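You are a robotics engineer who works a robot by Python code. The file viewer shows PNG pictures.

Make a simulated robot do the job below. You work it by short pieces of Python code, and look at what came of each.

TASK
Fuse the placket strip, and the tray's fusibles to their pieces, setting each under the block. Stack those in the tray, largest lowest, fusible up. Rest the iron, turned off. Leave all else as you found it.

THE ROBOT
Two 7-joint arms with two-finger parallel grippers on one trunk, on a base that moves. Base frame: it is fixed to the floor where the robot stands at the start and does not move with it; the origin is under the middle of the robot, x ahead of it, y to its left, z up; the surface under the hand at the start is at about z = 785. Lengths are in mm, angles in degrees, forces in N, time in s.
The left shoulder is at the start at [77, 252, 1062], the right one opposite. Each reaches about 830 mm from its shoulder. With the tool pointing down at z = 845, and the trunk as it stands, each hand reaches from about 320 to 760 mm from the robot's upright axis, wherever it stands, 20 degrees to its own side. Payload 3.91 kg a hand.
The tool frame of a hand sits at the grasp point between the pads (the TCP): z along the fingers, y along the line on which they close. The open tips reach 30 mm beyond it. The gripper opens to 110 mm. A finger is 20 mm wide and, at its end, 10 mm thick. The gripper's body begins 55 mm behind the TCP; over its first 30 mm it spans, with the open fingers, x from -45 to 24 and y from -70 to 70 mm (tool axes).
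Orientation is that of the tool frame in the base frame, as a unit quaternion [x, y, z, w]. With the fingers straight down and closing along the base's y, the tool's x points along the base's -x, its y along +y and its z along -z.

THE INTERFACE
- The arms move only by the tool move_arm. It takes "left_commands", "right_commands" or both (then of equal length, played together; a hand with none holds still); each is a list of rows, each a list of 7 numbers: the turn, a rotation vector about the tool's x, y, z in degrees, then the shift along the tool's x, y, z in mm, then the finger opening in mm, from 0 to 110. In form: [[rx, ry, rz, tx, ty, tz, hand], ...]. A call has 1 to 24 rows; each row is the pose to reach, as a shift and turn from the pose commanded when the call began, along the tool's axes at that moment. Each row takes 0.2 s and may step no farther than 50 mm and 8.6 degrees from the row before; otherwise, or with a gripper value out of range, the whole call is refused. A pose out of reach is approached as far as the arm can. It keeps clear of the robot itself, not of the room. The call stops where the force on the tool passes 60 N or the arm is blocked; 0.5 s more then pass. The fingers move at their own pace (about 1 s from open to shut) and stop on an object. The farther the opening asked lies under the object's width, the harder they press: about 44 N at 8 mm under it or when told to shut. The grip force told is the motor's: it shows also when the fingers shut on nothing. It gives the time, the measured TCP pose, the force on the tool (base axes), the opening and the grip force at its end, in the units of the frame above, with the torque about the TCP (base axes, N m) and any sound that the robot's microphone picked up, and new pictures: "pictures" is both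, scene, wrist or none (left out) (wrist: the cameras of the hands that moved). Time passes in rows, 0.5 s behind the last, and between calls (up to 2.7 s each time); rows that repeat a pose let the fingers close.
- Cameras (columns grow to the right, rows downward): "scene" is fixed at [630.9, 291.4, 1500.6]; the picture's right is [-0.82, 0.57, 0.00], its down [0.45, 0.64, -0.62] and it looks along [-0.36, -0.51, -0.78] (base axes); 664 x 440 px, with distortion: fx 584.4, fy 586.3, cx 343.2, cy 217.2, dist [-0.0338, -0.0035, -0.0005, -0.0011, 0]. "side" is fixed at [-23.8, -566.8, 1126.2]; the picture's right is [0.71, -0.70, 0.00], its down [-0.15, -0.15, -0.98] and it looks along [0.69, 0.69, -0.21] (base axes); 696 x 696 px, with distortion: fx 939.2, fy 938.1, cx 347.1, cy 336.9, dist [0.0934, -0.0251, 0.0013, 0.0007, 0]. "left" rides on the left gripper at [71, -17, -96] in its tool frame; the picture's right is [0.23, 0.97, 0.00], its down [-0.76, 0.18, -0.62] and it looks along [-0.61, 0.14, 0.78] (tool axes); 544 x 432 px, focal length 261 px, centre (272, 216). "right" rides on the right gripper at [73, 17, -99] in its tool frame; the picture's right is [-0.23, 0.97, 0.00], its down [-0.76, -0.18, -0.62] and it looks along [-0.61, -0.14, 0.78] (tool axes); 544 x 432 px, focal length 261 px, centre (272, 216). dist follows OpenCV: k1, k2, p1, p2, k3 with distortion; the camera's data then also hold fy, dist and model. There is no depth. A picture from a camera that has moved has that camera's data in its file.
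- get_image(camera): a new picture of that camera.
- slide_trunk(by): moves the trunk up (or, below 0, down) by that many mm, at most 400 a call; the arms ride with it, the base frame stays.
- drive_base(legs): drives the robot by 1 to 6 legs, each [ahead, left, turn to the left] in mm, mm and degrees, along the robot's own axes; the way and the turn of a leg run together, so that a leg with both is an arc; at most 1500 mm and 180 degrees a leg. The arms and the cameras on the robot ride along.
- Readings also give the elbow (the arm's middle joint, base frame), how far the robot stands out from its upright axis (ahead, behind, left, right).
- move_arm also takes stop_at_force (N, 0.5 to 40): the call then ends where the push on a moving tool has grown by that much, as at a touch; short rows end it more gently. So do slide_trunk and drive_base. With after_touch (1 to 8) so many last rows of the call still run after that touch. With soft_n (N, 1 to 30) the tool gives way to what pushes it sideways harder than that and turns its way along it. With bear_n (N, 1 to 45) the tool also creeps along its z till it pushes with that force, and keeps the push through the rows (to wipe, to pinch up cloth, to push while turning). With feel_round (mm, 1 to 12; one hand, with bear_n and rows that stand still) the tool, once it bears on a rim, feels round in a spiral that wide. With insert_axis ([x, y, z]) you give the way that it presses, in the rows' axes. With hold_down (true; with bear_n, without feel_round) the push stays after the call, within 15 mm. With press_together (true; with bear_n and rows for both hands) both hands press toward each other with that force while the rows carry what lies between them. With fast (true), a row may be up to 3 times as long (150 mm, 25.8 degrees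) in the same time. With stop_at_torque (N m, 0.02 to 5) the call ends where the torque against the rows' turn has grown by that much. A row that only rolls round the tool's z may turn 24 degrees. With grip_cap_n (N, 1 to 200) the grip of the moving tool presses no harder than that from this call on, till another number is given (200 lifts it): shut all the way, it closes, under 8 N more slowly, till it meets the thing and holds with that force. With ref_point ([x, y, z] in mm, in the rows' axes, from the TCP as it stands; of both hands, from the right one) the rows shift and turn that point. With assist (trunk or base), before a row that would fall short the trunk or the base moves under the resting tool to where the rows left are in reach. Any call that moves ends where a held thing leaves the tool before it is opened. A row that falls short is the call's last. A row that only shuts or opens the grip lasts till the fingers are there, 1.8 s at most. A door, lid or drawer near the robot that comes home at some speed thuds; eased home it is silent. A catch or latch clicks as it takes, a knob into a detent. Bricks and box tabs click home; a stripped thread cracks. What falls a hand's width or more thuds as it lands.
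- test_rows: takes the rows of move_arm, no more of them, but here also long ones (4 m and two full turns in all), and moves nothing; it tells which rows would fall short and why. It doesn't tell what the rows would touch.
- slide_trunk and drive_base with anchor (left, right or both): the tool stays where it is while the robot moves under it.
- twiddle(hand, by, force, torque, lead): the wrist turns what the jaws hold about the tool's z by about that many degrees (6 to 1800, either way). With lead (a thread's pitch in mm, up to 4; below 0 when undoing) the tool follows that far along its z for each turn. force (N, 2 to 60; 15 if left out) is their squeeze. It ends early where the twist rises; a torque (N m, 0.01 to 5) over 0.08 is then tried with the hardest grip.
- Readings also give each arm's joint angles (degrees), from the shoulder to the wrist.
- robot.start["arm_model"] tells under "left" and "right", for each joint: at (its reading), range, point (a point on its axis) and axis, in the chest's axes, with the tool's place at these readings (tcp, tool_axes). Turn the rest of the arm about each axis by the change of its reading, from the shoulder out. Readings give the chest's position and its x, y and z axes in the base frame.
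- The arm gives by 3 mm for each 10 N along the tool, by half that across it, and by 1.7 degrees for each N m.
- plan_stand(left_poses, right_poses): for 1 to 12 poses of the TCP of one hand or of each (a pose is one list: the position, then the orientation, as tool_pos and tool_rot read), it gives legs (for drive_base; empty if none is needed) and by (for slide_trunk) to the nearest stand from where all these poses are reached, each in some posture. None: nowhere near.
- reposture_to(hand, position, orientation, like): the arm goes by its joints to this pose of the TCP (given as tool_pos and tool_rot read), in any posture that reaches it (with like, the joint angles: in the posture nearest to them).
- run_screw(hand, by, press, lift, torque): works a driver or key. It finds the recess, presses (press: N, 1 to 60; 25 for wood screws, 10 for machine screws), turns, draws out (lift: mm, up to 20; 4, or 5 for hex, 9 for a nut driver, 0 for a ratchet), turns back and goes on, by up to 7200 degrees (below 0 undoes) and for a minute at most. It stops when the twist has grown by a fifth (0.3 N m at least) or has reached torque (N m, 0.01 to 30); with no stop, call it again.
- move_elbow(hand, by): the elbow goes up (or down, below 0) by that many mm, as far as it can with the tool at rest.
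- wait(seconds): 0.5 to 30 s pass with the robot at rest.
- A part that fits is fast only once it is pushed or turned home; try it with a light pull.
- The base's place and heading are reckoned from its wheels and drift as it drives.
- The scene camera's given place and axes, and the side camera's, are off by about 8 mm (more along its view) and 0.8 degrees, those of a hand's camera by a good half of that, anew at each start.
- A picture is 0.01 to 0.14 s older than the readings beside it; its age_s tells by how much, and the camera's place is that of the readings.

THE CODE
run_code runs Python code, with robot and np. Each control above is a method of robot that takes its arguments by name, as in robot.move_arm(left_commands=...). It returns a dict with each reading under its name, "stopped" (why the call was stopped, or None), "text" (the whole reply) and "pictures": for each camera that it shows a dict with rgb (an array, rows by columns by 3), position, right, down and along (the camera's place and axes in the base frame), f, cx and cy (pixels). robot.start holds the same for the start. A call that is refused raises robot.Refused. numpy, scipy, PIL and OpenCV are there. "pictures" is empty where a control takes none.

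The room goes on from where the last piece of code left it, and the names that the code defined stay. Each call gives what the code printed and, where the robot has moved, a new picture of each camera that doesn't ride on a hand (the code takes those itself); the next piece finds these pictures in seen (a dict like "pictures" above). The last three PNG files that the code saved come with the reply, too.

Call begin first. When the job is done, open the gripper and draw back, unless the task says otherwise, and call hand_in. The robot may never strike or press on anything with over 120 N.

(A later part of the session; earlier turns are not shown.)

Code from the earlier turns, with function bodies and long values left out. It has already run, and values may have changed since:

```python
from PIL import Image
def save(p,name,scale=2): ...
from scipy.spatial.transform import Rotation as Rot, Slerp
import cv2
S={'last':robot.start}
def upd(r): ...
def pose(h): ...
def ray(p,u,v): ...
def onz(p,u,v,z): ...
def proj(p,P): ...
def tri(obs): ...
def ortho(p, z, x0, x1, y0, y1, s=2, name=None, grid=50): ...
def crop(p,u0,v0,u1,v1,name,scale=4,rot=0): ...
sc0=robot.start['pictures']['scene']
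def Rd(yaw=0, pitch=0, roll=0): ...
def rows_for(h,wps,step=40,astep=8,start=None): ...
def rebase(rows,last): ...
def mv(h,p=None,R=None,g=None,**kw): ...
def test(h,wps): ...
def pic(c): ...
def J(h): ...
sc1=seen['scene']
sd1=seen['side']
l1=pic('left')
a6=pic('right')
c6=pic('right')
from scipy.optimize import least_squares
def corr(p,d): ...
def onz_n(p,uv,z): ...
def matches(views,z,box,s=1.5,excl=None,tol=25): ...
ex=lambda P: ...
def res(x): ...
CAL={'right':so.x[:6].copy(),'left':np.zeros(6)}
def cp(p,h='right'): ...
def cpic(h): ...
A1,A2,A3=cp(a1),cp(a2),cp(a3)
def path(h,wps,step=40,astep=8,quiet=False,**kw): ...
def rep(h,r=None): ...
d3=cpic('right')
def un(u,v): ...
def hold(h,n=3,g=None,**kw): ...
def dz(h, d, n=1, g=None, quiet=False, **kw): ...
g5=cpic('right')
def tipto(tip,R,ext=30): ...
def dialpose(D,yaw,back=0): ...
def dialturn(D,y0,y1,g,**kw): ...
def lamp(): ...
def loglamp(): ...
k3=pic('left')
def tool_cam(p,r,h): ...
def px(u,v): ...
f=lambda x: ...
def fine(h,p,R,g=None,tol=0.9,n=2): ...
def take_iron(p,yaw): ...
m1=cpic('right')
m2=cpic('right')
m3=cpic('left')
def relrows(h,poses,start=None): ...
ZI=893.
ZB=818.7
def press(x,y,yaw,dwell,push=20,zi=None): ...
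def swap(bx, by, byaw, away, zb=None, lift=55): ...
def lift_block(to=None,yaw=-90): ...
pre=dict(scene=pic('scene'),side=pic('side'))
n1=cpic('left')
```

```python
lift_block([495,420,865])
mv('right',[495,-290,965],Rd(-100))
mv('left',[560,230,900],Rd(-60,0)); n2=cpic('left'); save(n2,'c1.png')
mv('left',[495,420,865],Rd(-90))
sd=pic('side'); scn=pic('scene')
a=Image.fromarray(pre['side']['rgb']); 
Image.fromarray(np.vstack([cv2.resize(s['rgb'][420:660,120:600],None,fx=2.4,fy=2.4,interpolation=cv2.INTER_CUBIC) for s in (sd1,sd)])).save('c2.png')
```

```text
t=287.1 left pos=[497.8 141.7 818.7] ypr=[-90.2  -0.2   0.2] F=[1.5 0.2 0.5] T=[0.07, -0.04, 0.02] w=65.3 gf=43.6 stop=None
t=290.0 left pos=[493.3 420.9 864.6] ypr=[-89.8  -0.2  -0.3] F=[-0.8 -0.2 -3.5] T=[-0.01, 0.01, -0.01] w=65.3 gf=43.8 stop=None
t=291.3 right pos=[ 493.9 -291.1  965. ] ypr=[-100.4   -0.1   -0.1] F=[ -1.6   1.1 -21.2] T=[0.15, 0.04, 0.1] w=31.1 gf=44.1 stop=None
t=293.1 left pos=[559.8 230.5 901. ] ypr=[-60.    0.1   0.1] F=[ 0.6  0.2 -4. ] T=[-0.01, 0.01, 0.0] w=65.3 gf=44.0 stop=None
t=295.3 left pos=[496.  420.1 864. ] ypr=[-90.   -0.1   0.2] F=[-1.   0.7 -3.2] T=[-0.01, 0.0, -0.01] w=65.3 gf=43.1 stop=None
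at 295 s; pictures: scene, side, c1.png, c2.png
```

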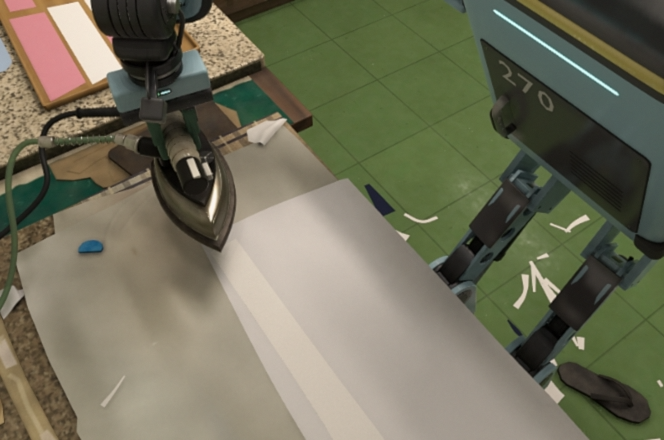

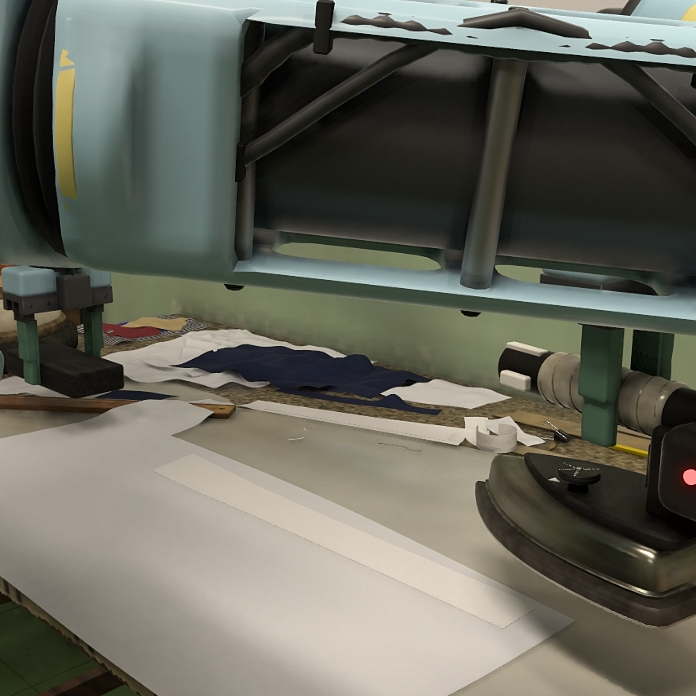

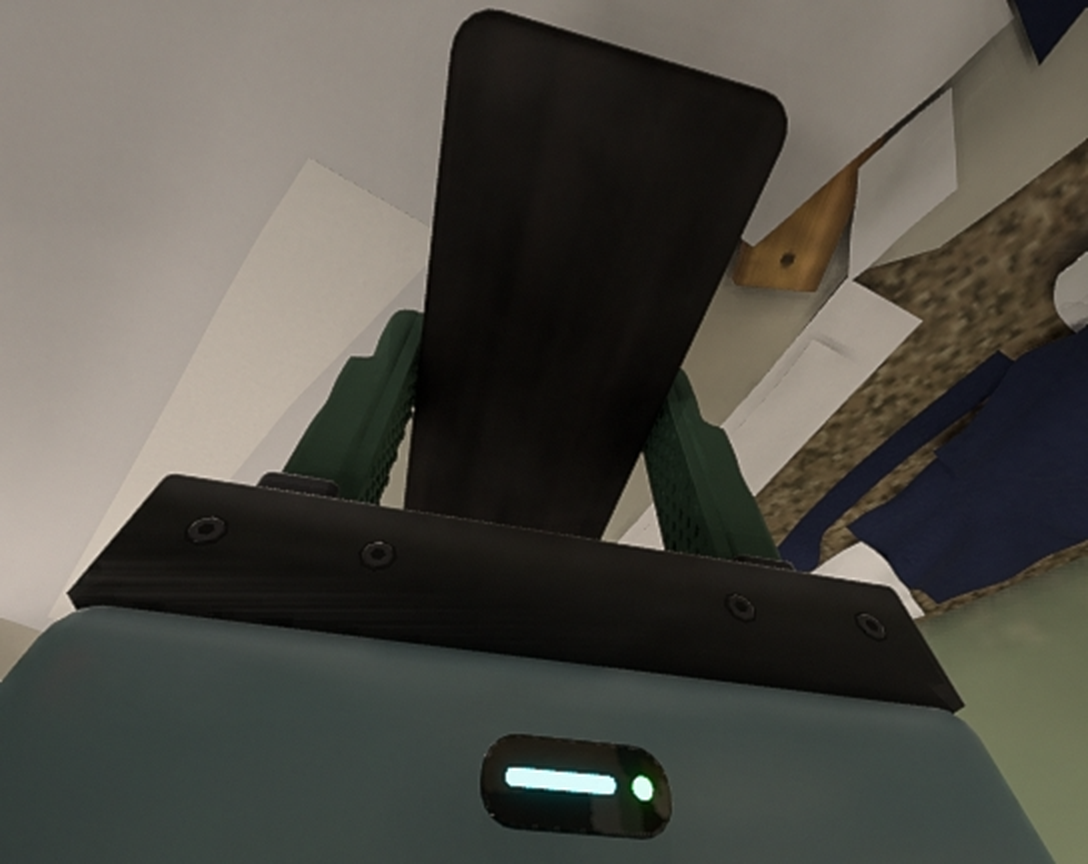

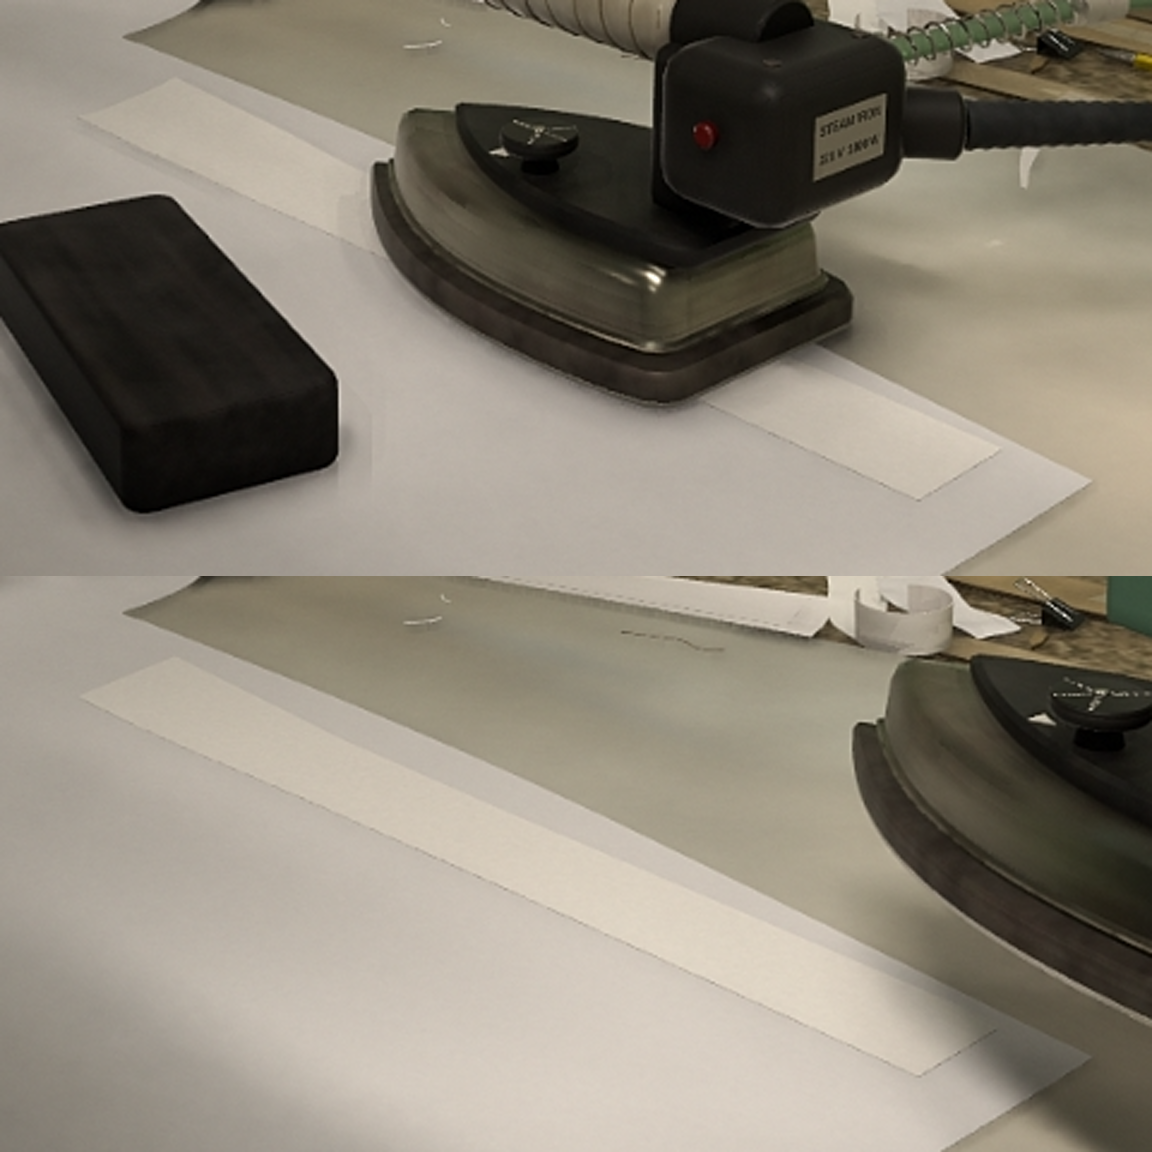

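```python
# calibrate fixed cameras from known table points
def fitcam(p,obs):
    f=lambda x:np.concatenate([proj(corr(p,x),P)[0]-np.array(u) for P,u in obs]+[x[:3]/0.8*0.5,x[3:]/8*0.5])
    s=least_squares(f,np.zeros(6)); print(np.round(s.x,2).tolist(),f(s.x).std()); return s.x
CAL['side']=fitcam(sd1,[([526.7,213.8,782],(193,453)),([467.9,201.7,782.7],(153,469.5)),([468.5,-227,782],(503,628)),([512,-227,782],(537,607)),([516.5,-255,782],(574.5,620.5)),([480,-61,849],(344,476)),([543,280,782],(171,435))])
CAL['scene']=fitcam(sc0,[([468.5,-227,782],(238,239)),([512,-227,782],(212,250)),([516.5,-255,782],(200,241)),([654.7,-332.3,787],(91,247)),([378.3,-732.3,757],(159,58)),([504,55,790],(319,400))])
def prof(p,ys,xs_in=(478,502),xs_out=(445,460)):
    out=[]
    for y in ys:
        v=[]
        for xa,xb in (xs_in,xs_out):
            X,Y=np.meshgrid(np.linspace(xa,xb,15),np.linspace(y-10,y+10,15))
            uv=proj(p,np.stack([X.ravel(),Y.ravel(),np.full(X.size,782)],1)).astype(np.float32)
            v.append(cv2.remap(p['rgb'].astype(np.float32),uv[:,:1],uv[:,1:],cv2.INTER_LINEAR).reshape(-1,3).mean(0))
        out.append(v[0]/v[1])
    return np.array(out)
ys=np.arange(190,-220,-30)
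ref=cp(seen['side'],'side')
for nm,p in (('start',cp(sd1,'side')),('after POLY',cp(sd,'side')),('g5',g5),('n2',n2)):
    print(nm); print(np.round(prof(p,ys).T*100,1))
Image.fromarray(np.vstack([ortho(cp(p,'side'),782,430,560,-270,260,s=2,grid=0) for p in (sd1,sd)]+[ortho(cp(scn,'scene'),782,430,560,-270,260,s=2,grid=0)])).save('o1.png')
```

```text
[-1.66, 0.69, 0.48, -4.43, -13.19, -14.2] 0.9988754428296006
[-0.89, 0.05, -0.33, -4.77, -2.7, 3.64] 0.7261939481510793
start
[[105.  105.8 106.7 115.  107.6  67.8  38.9  50.5  72.1  77.8  61.9  65.3 105.  110.2]
 [104.5 105.3 106.  114.6 107.1  66.6  37.2  48.9  70.1  75.8  59.9  63.8 104.6 109.6]
 [102.3 103.2 103.7 112.5 105.   64.2  32.2  41.7  61.2  66.2  50.7  60.5 102.5 107.4]]
after POLY
[[107.4 107.3 107.6 107.2 107.5 107.2 106.9 107.2 106.8 105.9 104.5 103.6 103.7  95. ]
 [107.  107.  107.  106.9 107.  106.6 106.5 106.6 106.5 105.6 104.5 103.5 103.5  94.7]
 [104.6 104.6 104.8 104.6 104.9 104.2 104.2 104.4 104.3 103.5 102.3 101.4 101.3  92.5]]
g5
[[103.3 101.6 100.8  99.9  98.7  99.3  98.8  98.6  99.1 101.4 105.  106.7 107.4 108.7]
 [102.7 101.2 100.4  99.4  98.4  98.9  98.5  98.3  98.8 101.1 104.4 106.2 106.8 108.1]
 [100.3  98.8  98.1  97.1  96.   96.5  96.   95.7  96.2  98.6 102.1 103.8 104.6 105.8]]
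n2
[[106.7 107.4 108.1 108.4 109.  108.9 108.8  39.7  22.3  13.2  11.   14.7  12.   30.4]
 [106.5 106.9 107.8 107.9 108.5 108.2 108.2  39.3  22.1  12.9  10.7  14.4  12.   33.8]
 [104.2 104.6 105.4 105.5 106.1 106.2 106.1  37.9  20.3  11.7   9.4  13.3  11.1  34. ]]
at 295 s; pictures: o1.png
```

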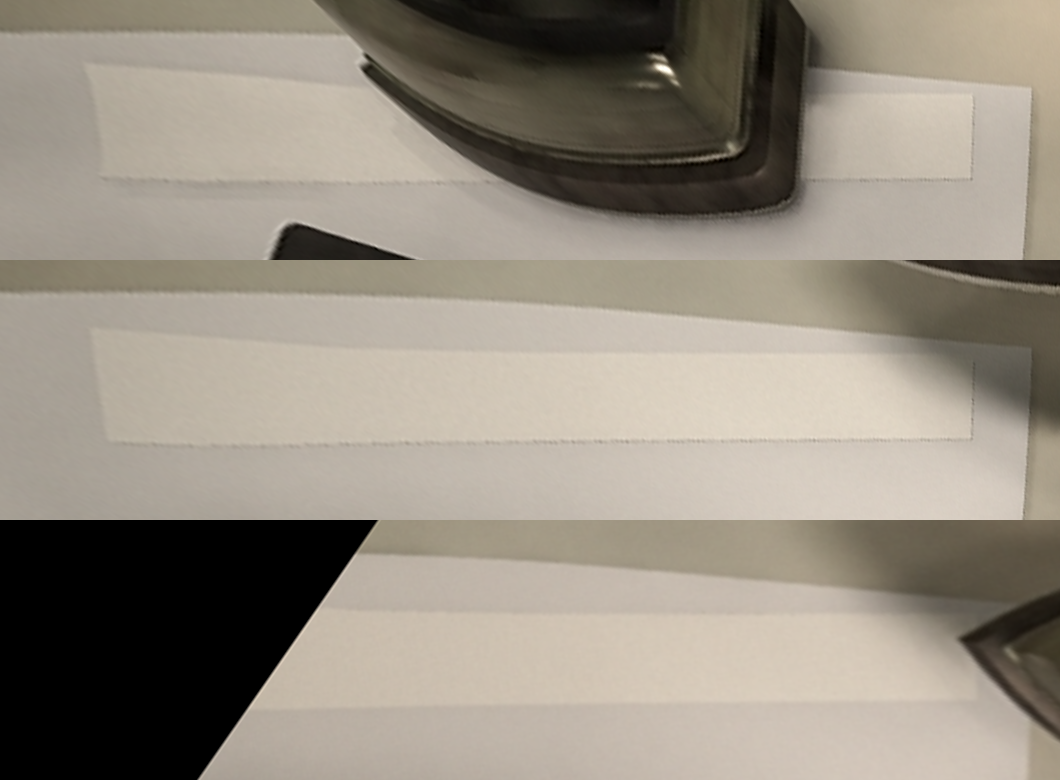

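```python
def put_iron(p,yaw,via=None):
    p=np.array(p,float)
    path('right',(via or [])+[(p+[0,0,105],Rd(yaw))],step=25,astep=5,quiet=True)
    mv('right',p+[0,0,18],Rd(yaw),step=15,quiet=True); fine('right',p+[0,0,18],Rd(yaw))
    r=dz('right',-(pose('right')[0][2]-p[2]-3),4,quiet=True)
    for i in range(10):
        if r['right_wrist_force'][2]>-5: break
        r=dz('right',-2,1,quiet=True)
    rep('right',r); out=pose('right')
    hold('right',2,58)
    dz('right',100,4,quiet=True)
    return out
def put_block(p,yaw,zb=None):
    zb=ZB if zb is None else zb
    q=np.array([p[0],p[1],zb+40]); mv('left',q,Rd(yaw),quiet=True); q[2]=zb+8; mv('left',q,Rd(yaw),quiet=True,step=15); fine('left',q,Rd(yaw))
    r=dz('left',-(pose('left')[0][2]-zb),3,quiet=True)
    for i in range(5):
        if r['left_wrist_force'][2]>-1.2: break
        r=dz('left',-1.0,1,quiet=True)
    rep('left',r); hold('left',1,92); dz('left',100,3,quiet=True)
IR=put_iron([419,-524.5,846],-176,via=[([470,-380,955],Rd(-135))])
put_block([358,-8.6],-106)
mv('left',[520,150,900],Rd(0,-10),110); n3=cpic('left'); save(n3,'c1.png')
mv('left',[450,250,1020],Rd(0,0))
```

```text
t=304.9 right pos=[ 419.  -524.2  848.1] ypr=[-176.     0.3   -0.1] F=[ 0.5  2.6 -4.4] T=[-0.2, 0.31, 0.11] w=31.1 gf=43.6 stop=None
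t=307.6 right pos=[ 418.8 -524.5  848.4] ypr=[-175.9   -0.    -0.5] F=[ 0.9 -0.8 -0.4] T=[-0.02, 0.02, 0.0] w=58.1 gf=0.1 stop=None
t=315.5 left pos=[359.1  -9.3 819.4] ypr=[-106.1    0.2    0. ] F=[-0.2 -0.2  1. ] T=[0.21, -0.05, -0.02] w=65.3 gf=43.5 stop=None
t=316.3 left pos=[357.9  -7.2 818.6] ypr=[-106.1    0.2    0.4] F=[-0.5  0.6  0. ] T=[-0.03, -0.03, 0.0] w=91.7 gf=0.1 stop=None
t=320.7 left pos=[520.4 150.3 899.7] ypr=[  0.3 -10.1   0.3] F=[-0.4  0.3 -0.8] T=[0.02, 0.01, -0.01] w=109.4 gf=0.1 stop=None
t=322.1 left pos=[ 449.4  250.3 1019.9] ypr=[-0.1 -0.1 -0.5] F=[0.1 1.  0.3] T=[0.0, 0.01, -0.01] w=109.4 gf=0.0 stop=None
at 322 s; pictures: scene, side, c1.png
```

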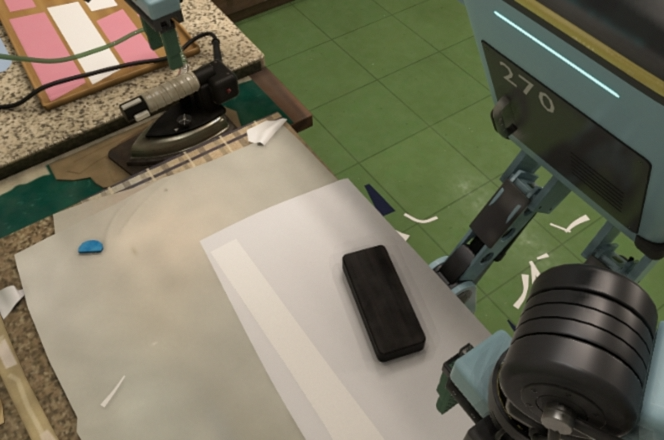

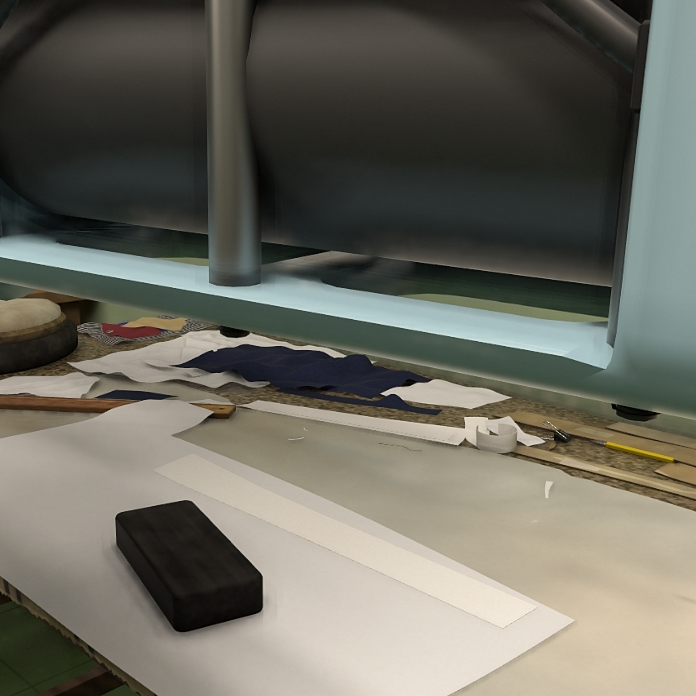

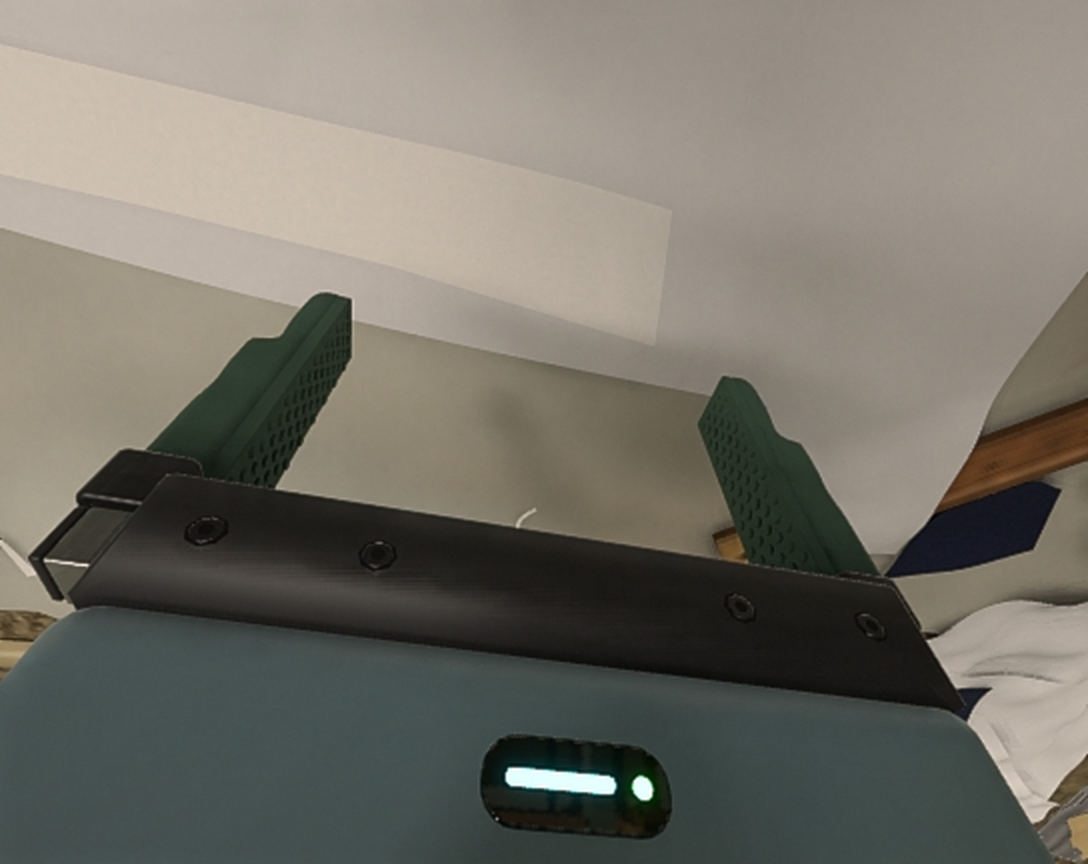

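```python
mv('right',[450,-400,1060],Rd(-90,0),110,quiet=True)
mv('right',[680,-200,1060],Rd(0,5)); o6=cpic('right')
mv('right',[470,-450,1080],Rd(-45,0),quiet=True)
mv('right',[420,-680,1060],Rd(-85,0)); o7=cpic('right'); crop(o7,0,0,544,320,'c1.png',2,180)
mv('right',[470,-450,1080],Rd(-45,0),quiet=True)
Image.fromarray(np.vstack([ortho(p,783,620,1020,-480,200,s=1.4) for p in (cp(c6),o6)])).save('o1.png')
```

```text
t=327.7 right pos=[ 679.6 -202.4 1058.9] ypr=[-0.2  4.8  0. ] F=[ 0.  -1.1  0. ] T=[-0.03, 0.01, 0.01] w=109.7 gf=0.0 stop=None
t=331.7 right pos=[ 420.9 -679.4 1061.3] ypr=[-84.6  -0.    0. ] F=[-0.7  0.  -1.2] T=[-0.03, 0.0, 0.05] w=109.7 gf=0.0 stop=None
at 334 s; pictures: scene, side, c1.png, o1.png
```

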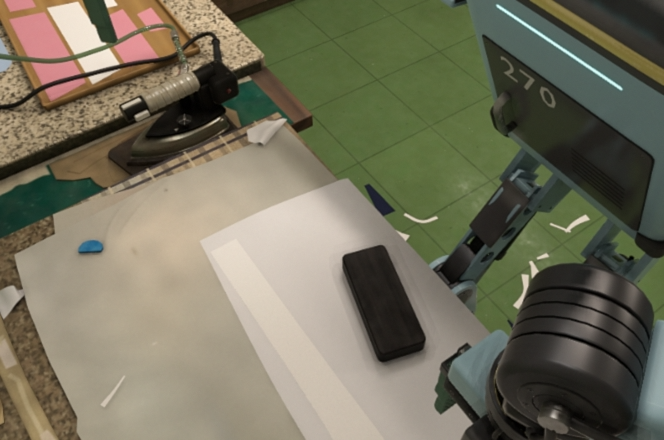

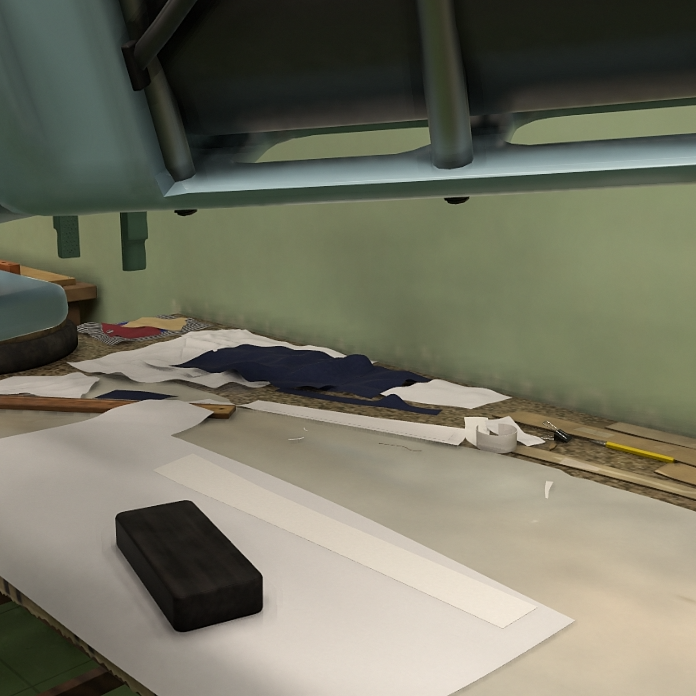

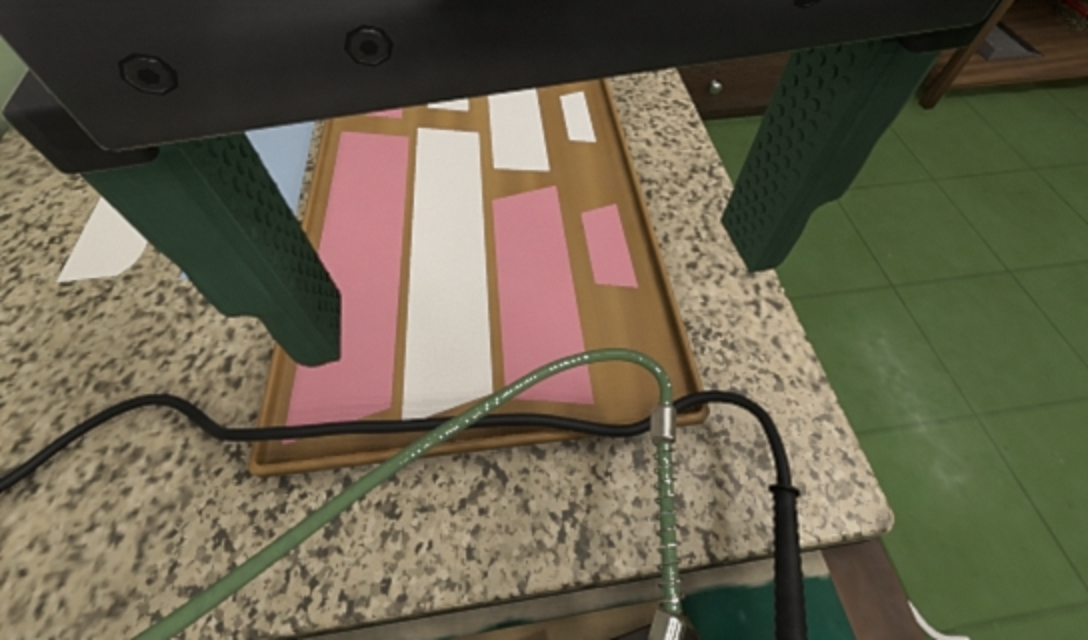

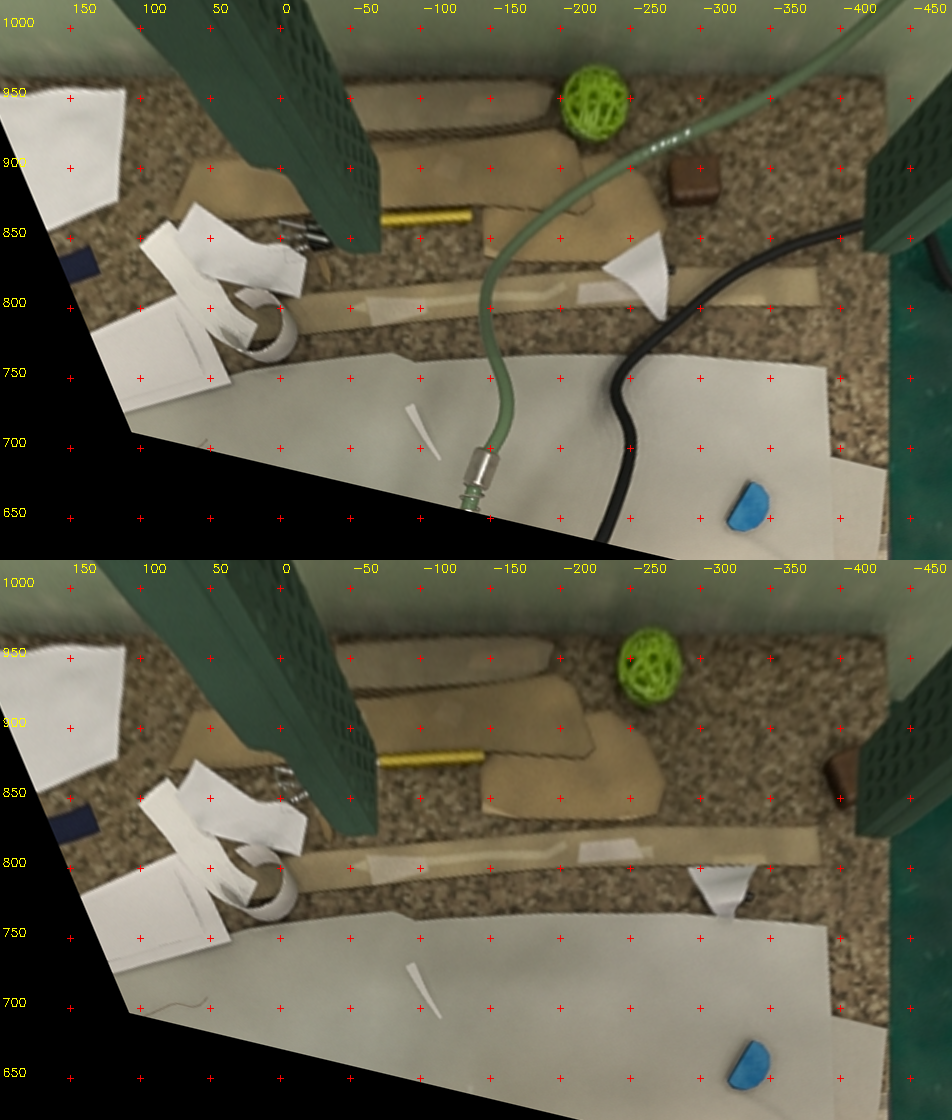

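```python
C6=cp(c6); A6=cp(a6); L1=cp(l1,'left')
print('ball0',tri([(C6,*un(510,226)),(A6,658/2,45/2)]))
print('brown0',tri([(C6,*un(597,249)),(A1,998/2,370/2),(A6,586/2,20/2)]))
ims=[]
for p,P in ((C6,[870,-270,790]),(A1,[850,-270,790]),(L1,[850,-270,790]),(o6,[830,-350,790])):
    u,v=proj(p,P)[0]; u=int(np.clip(u,60,484));v=int(np.clip(v,50,380))
    ims.append(cv2.resize(p['rgb'][v-50:v+50,u-60:u+60][::-1,::-1],None,fx=5,fy=5,interpolation=cv2.INTER_CUBIC))
Image.fromarray(np.vstack([np.hstack(ims[:2]),np.hstack(ims[2:])])).save('c1.png')
def P7(p,R): return [float(x) for x in list(p)+list(R.as_quat())]
for pit in (0,20,40,55):
    R=Rd(0,pit)
    r=robot.plan_stand(right_poses=[P7(tipto([890,-295,785],R),R),P7(tipto([865,-405,785],R),R)]); print(pit,r['text'])
```

```text
ball0 (array([ 941.5, -223.6,  788.2]), array([0.8, 0.8]))
brown0 (array([ 896.1, -293.5,  783.6]), array([2. , 1.4, 0.8]))
0 legs: [[225.0, -75.0, 0.0], [0.0, 0.0, 30.0]]
by: 0.0
20 legs: [[225.0, 0.0, 0.0]]
by: -100.0
40 legs: [[225.0, 0.0, 0.0]]
by: 0.0
55 legs: [[150.0, 0.0, 0.0]]
by: -100.0
at 334 s; pictures: scene, side, c1.png
```

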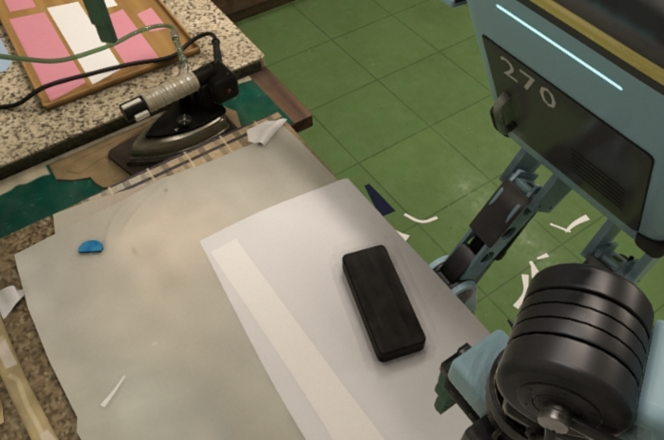

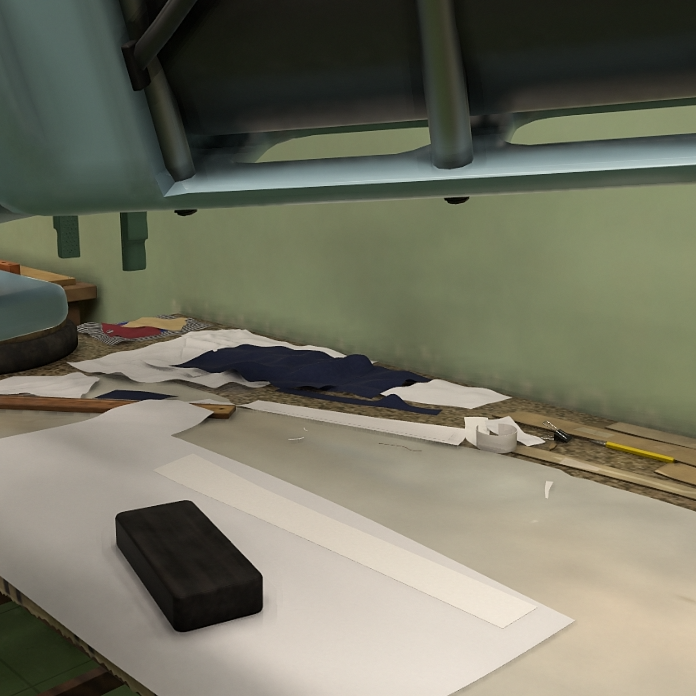

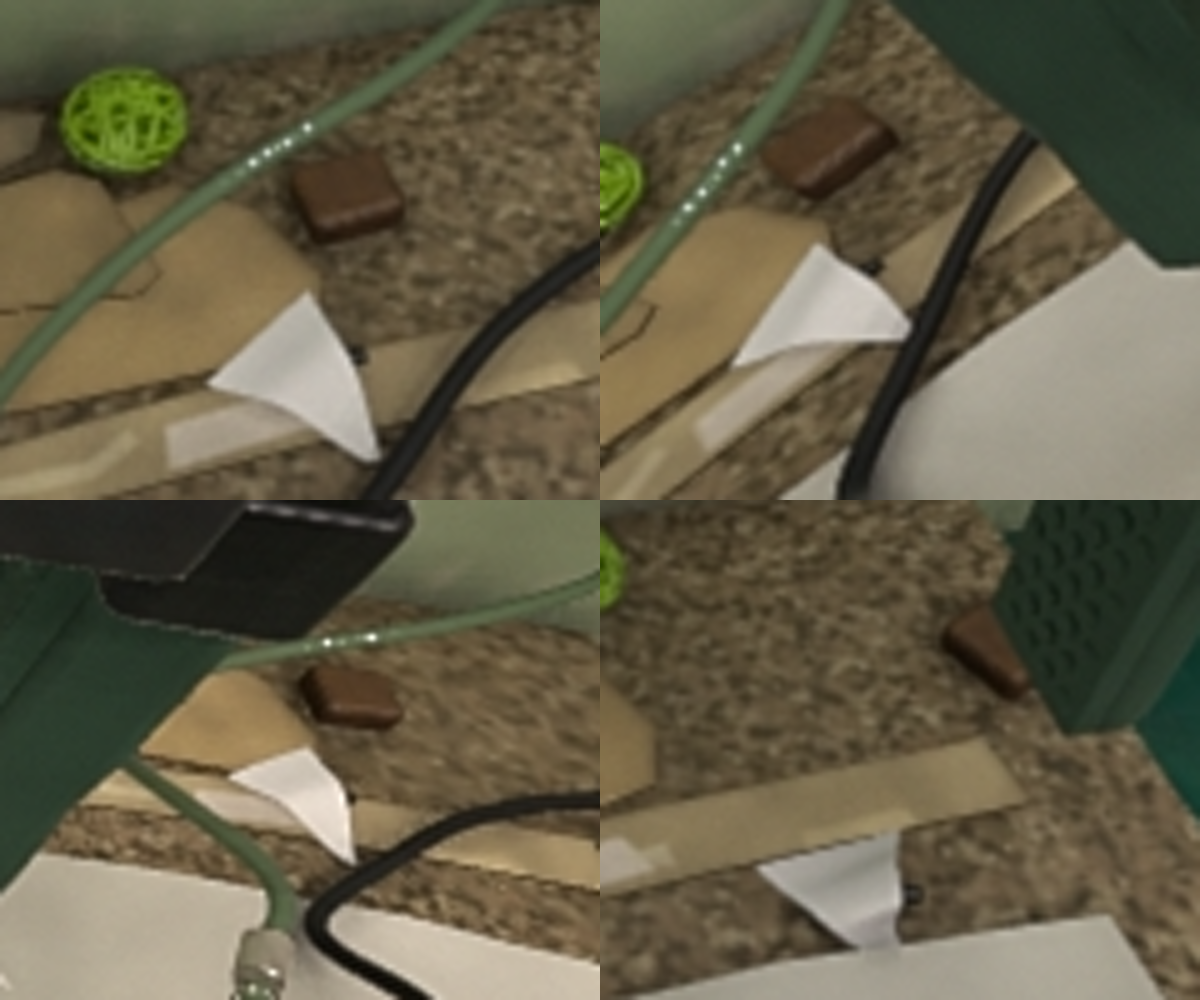

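```python
test('right',[([200,-560,1000],Rd(-60,0)),([90,-560,900],Rd(-30,20)),([90,-540,720],Rd(10,40))])
test('right',[([200,-560,1000],Rd(-60,0)),([100,-600,900],Rd(-30,10)),([100,-600,720],Rd(-10,30))])
J('right'); print(S['last']['trunk travel left (down, up)'])
```

```text
right hand would fall short: row 3 (row 3: joint 3, 5 at its end (1 is at the shoulder); short by 11.0 mm and 3.0 degrees; another posture of the arm reaches the last pose; with assist the robot looks for a place from which the rows are in reach)
every row is in reach
right [121.9, 70.4, -76.0, 96.6, -85.8, 109.0, -107.5] elbow [200.0, -556.9, 1163.3] chest [43.2, -0.4, 1152.9] base [-1.6, -0.6, -0.2]
[-403.0, 112.0]
at 334 s; pictures: scene, side
```

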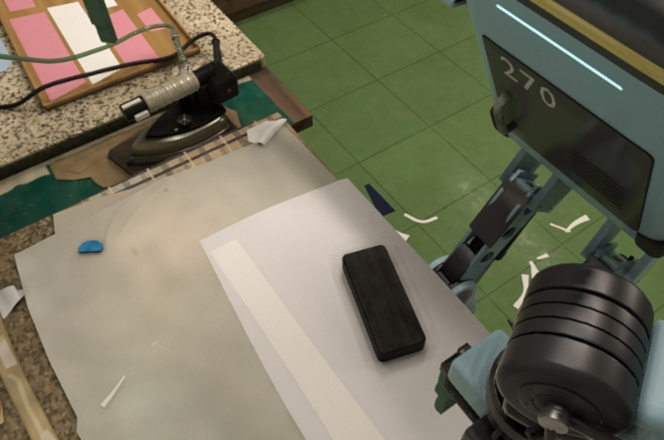

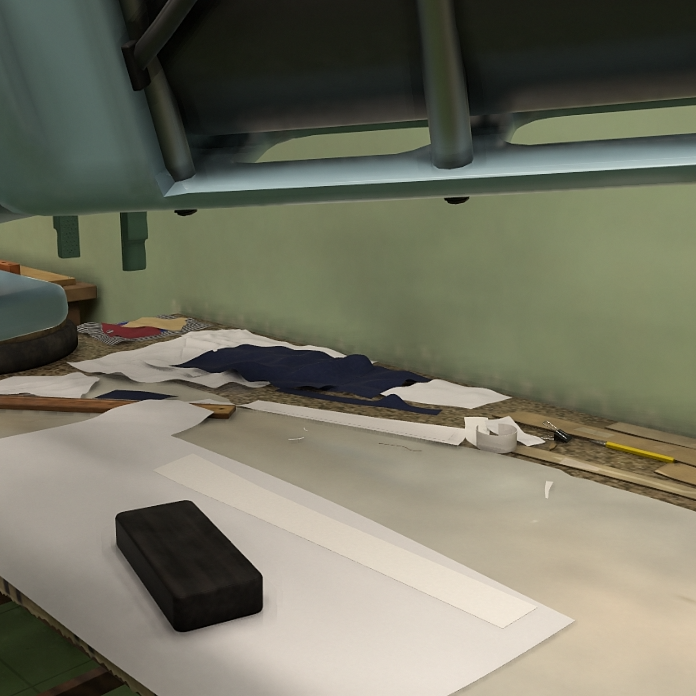

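```python
path('right',[([200,-560,1030],Rd(-60,0)),([100,-600,900],Rd(-30,10))])
mv('right',[100,-600,730],Rd(-10,30),stop_at_force=8); q1=cpic('right'); crop(q1,0,0,544,320,'c1.png',2,180)
mv('right',[100,-580,740],Rd(25,25)); q2=cpic('right'); crop(q2,0,0,544,320,'c2.png',2,180)
path('right',[([100,-600,740],Rd(-10,25)),([100,-600,900],Rd(-30,10)),([200,-560,1040],Rd(-60,0)),([420,-400,1060],Rd(-45,0))])
```

```text
t=336.6 right pos=[ 100.  -599.3  901.2] ypr=[-29.9   9.9   0.2] F=[-0.1 -0.7 -0.7] T=[0.02, -0.01, -0.01] w=109.7 gf=0.0 stop=None
t=343.9 right pos=[  99.8 -599.9  731.3] ypr=[-10.2  29.7  -0. ] F=[-0.1 -0.3  0.3] T=[-0.01, -0.02, -0.02] w=109.7 gf=0.2 stop=None
t=345.4 right pos=[ 100.1 -581.4  739.6] ypr=[25.4 25.3 -0.1] F=[ 0.1 -0.5  0.3] T=[0.0, -0.01, -0.02] w=109.7 gf=0.1 stop=None
t=350.5 right pos=[ 419.9 -400.4 1058. ] ypr=[-45.5  -0.3  -0.2] F=[-0.5  0.   0.1] T=[0.0, 0.01, 0.02] w=109.7 gf=0.1 stop=None
at 350 s; pictures: scene, side, c1.png, c2.png
```

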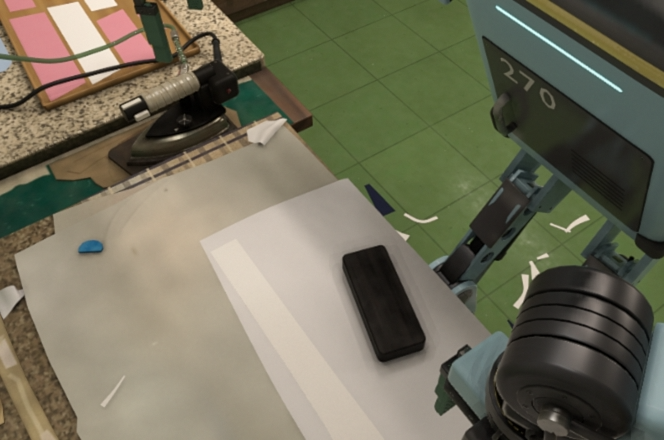

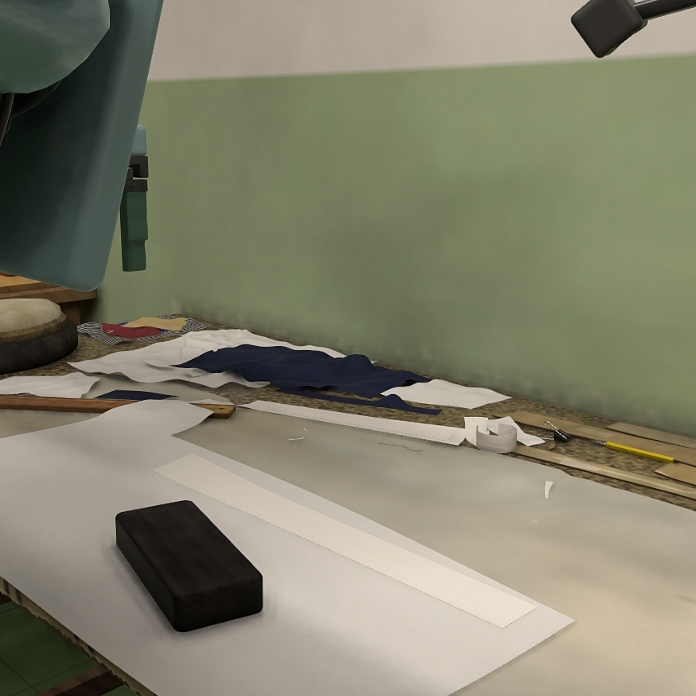

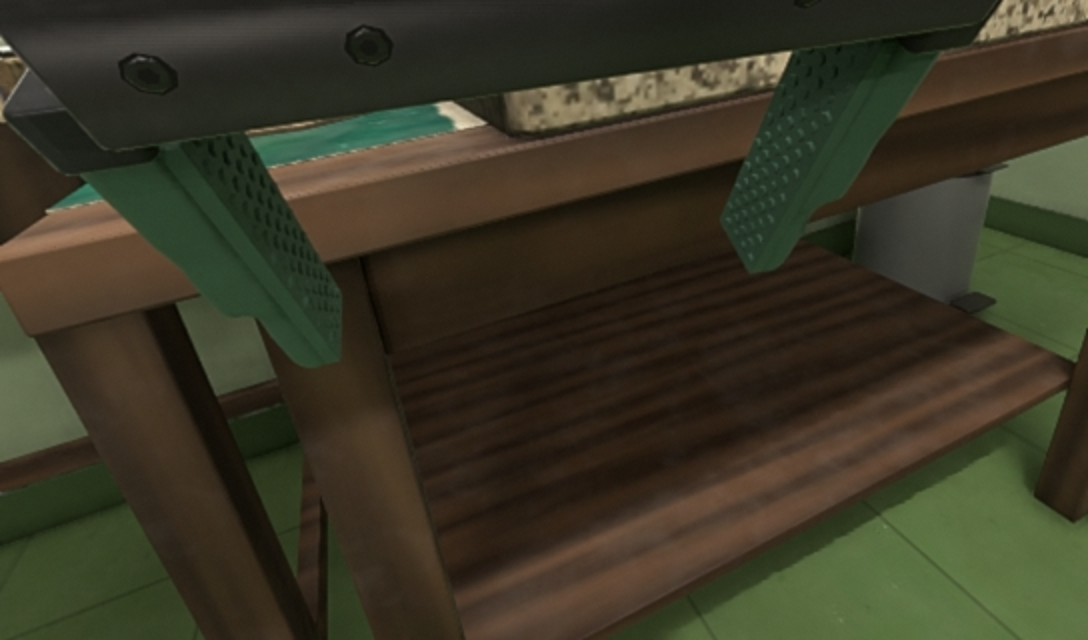

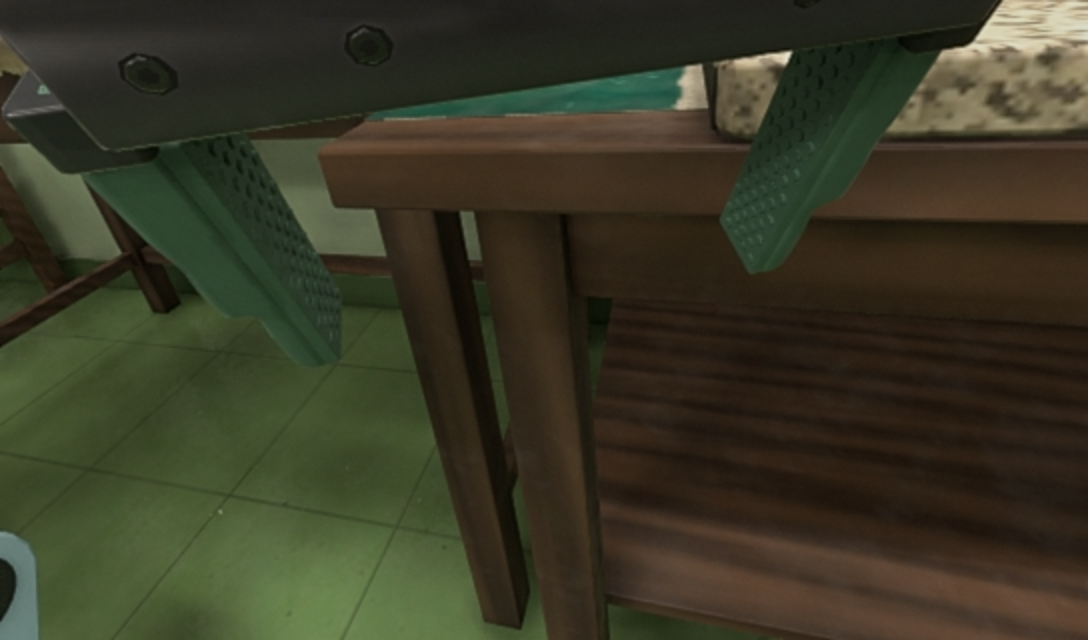

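```python
o,d=ray(q2,*un(36,565))
for y in (-120,-160,-200): print('knee front',o+d*(y-o[1])/d[1])
print('leg top right',tri([(q1,*un(362,258)),(q2,*un(565,214))]))
print('table corner',tri([(q1,*un(28,336)),(q2,*un(334,206))]))
print('press leg foot',onz(q2,*un(485,622),0),onz(q2,*un(520,628),0))
print('far leg foot',onz(q1,*un(1075,520),0))
print('foot',onz(d3,*un(795,520),0),onz(d3,*un(850,520),0),onz(d3,*un(790,640),0))
K3=cp(k3,'left')
print('knee hub',tri([(K3,293/2,266/2),(cp(sc1,'scene'),470,290)]))
print(S['last']['stands out'])
```

```text
knee front [ 135.1 -120.   398.7]
knee front [ 123.7 -160.   431.1]
knee front [ 112.4 -200.   463.5]
leg top right (array([ 226.9, -552.6,  676.4]), array([1.7, 1.7]))
table corner (array([ 186.7, -451.8,  697.4]), array([0.1, 0.1]))
press leg foot [ 334.9 -367.6    0. ] [ 337.1 -416.     0. ]
far leg foot [  241.1 -1390.8     0. ]
foot [ -94.6 -142.3    0. ] [-123.4  -46.2    0. ] [  83.5 -150.8    0. ]
knee hub (array([118.5, -48.9, 535. ]), array([14.2, 14.2]))
[501.0, 288.0, 573.0, 600.0]
at 350 s; pictures: none, as the robot has not moved
```

```python
SC=cp(seen['scene'],'scene')
cur=np.array([(665,405),(660,375),(640,357),(610,353),(570,362),(520,385),(470,415),(400,462),(300,535),(200,603),(140,640)],float)
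dense=np.vstack([np.linspace(cur[i],cur[i+1],15) for i in range(len(cur)-1)])
for uv in [(172,28),(150,26),(130,36),(100,50),(60,59),(20,59),(0,56)]:
    best=min((tri([(SC,*uv),(o7,*un(*q))]) for q in dense),key=lambda t:t[1].sum()); print(best)
mv('left',[420,250,1040],Rd(0,0),quiet=True)
r=upd(robot.drive_base(legs=[[0,-530,0]])); rep('right'); rep('left'); J('right')
```

```text
(array([ 338.8, -725.7,  816.5]), array([0.1, 0.1]))
(array([ 376.3, -740.1,  827.7]), array([0., 0.]))
(array([ 421.7, -729.9,  828.9]), array([0.4, 0.4]))
(array([ 488. , -694.2,  846.6]), array([0.4, 0.4]))
(array([ 563.3, -633.6,  897.5]), array([0.3, 0.3]))
(array([ 601.9, -630.6,  909. ]), array([21.1, 21.1]))
(array([ 614.8, -634.4,  913.9]), array([35.1, 35.1]))
t=358.6 right pos=[ 423.  -737.8 1059.1] ypr=[-45.   -0.1  -0.1] F=[ 1.   1.1 -0.4] T=[0.0, -0.01, 0.01] w=109.7 gf=0.1 stop=stopped in leg 1: the robot was blocked (the scanner: something stands in the base's way); the commanded pose is now the measured one
   >> stops so far: 1 | stopped in leg 1: the robot was blocked (the scanner: something stands in the base's way); the commanded pose is now the measured one
t=358.6 left pos=[ 421.3  -86.  1039.2] ypr=[-0.2  0.2  0.1] F=[0.6 0.1 0.2] T=[-0.01, -0.01, 0.01] w=109.4 gf=0.0 stop=stopped in leg 1: the robot was blocked (the scanner: something stands in the base's way); the commanded pose is now the measured one
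   >> stops so far: 1 | stopped in leg 1: the robot was blocked (the scanner: something stands in the base's way); the commanded pose is now the measured one
right [9.5, 124.9, 14.7, 113.3, -60.4, 73.3, -106.4] elbow [148.4, -858.6, 1321.3] chest [45.4, -337.1, 1152.0] base [1.7, -336.6, -0.2]
at 359 s; pictures: scene, side
```

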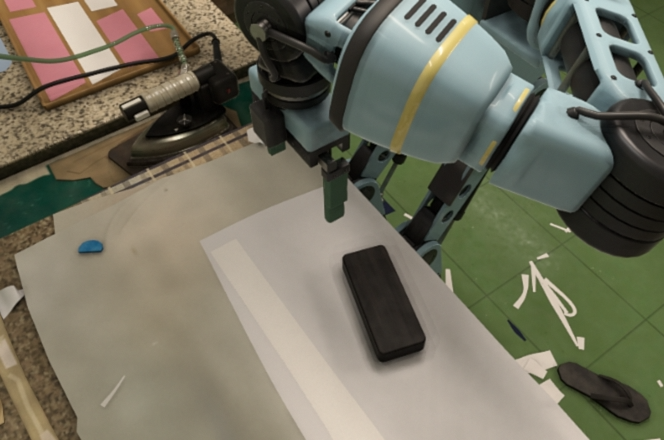

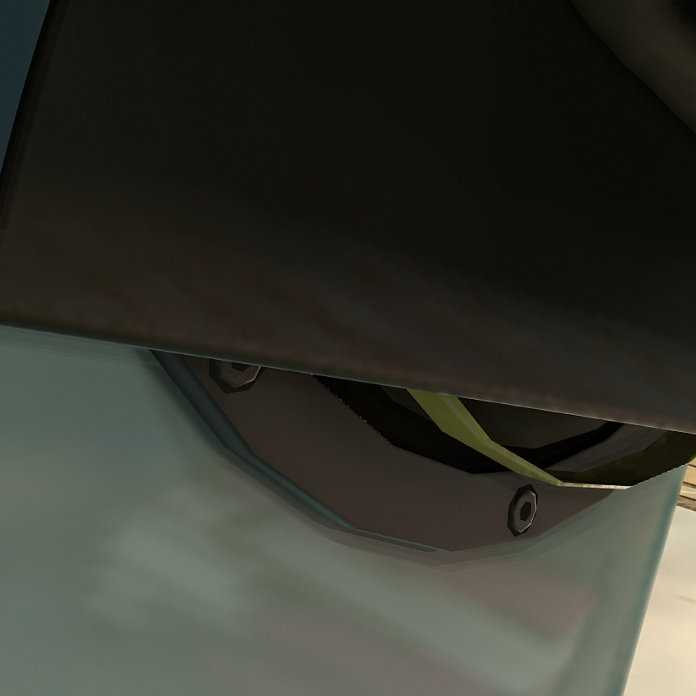

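```python
LIKE_R=[115,55,-72,105,-88,110,-100]
def repost(h,p,R,like):
    r=upd(robot.reposture_to(hand=h,position=[float(x) for x in p],orientation=[float(x) for x in R.as_quat()],like=like)); rep(h,r); J(h); return r
try: repost('right',[430,-700,1060],Rd(-30,0),LIKE_R)
except robot.Refused as e: print(e)
r=upd(robot.drive_base(legs=[[-45,0,0],[0,-210,0]])); rep('right'); J('right')
```

```text
t=364.2 right pos=[ 429.5 -700.2 1061.2] ypr=[-30.  -0.   0.] F=[ 0.5 -0.1 -0.8] T=[0.0, 0.0, -0.03] w=109.7 gf=0.1 stop=None
   >> stops so far: 1
right [130.7, 70.5, -88.5, 114.5, -78.9, 101.9, -104.7] elbow [196.8, -891.0, 1184.3] chest [44.7, -336.1, 1155.1] base [1.6, -336.6, -0.2]
t=370.6 right pos=[ 383.7 -839.8 1060.7] ypr=[-30.1  -0.1   0.1] F=[1.  0.5 0.3] T=[-0.05, 0.02, 0.01] w=109.7 gf=0.0 stop=stopped in leg 2: the robot was blocked (the scanner: something stands in the base's way); the commanded pose is now the measured one
   >> stops so far: 2 | stopped in leg 2: the robot was blocked (the scanner: something stands in the base's way); the commanded pose is now the measured one
right [130.2, 70.5, -88.9, 114.4, -79.3, 101.4, -104.8] elbow [147.7, -1031.2, 1183.6] chest [-0.4, -475.5, 1156.8] base [-44.9, -474.2, -0.6]
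at 371 s; pictures: scene, side
```

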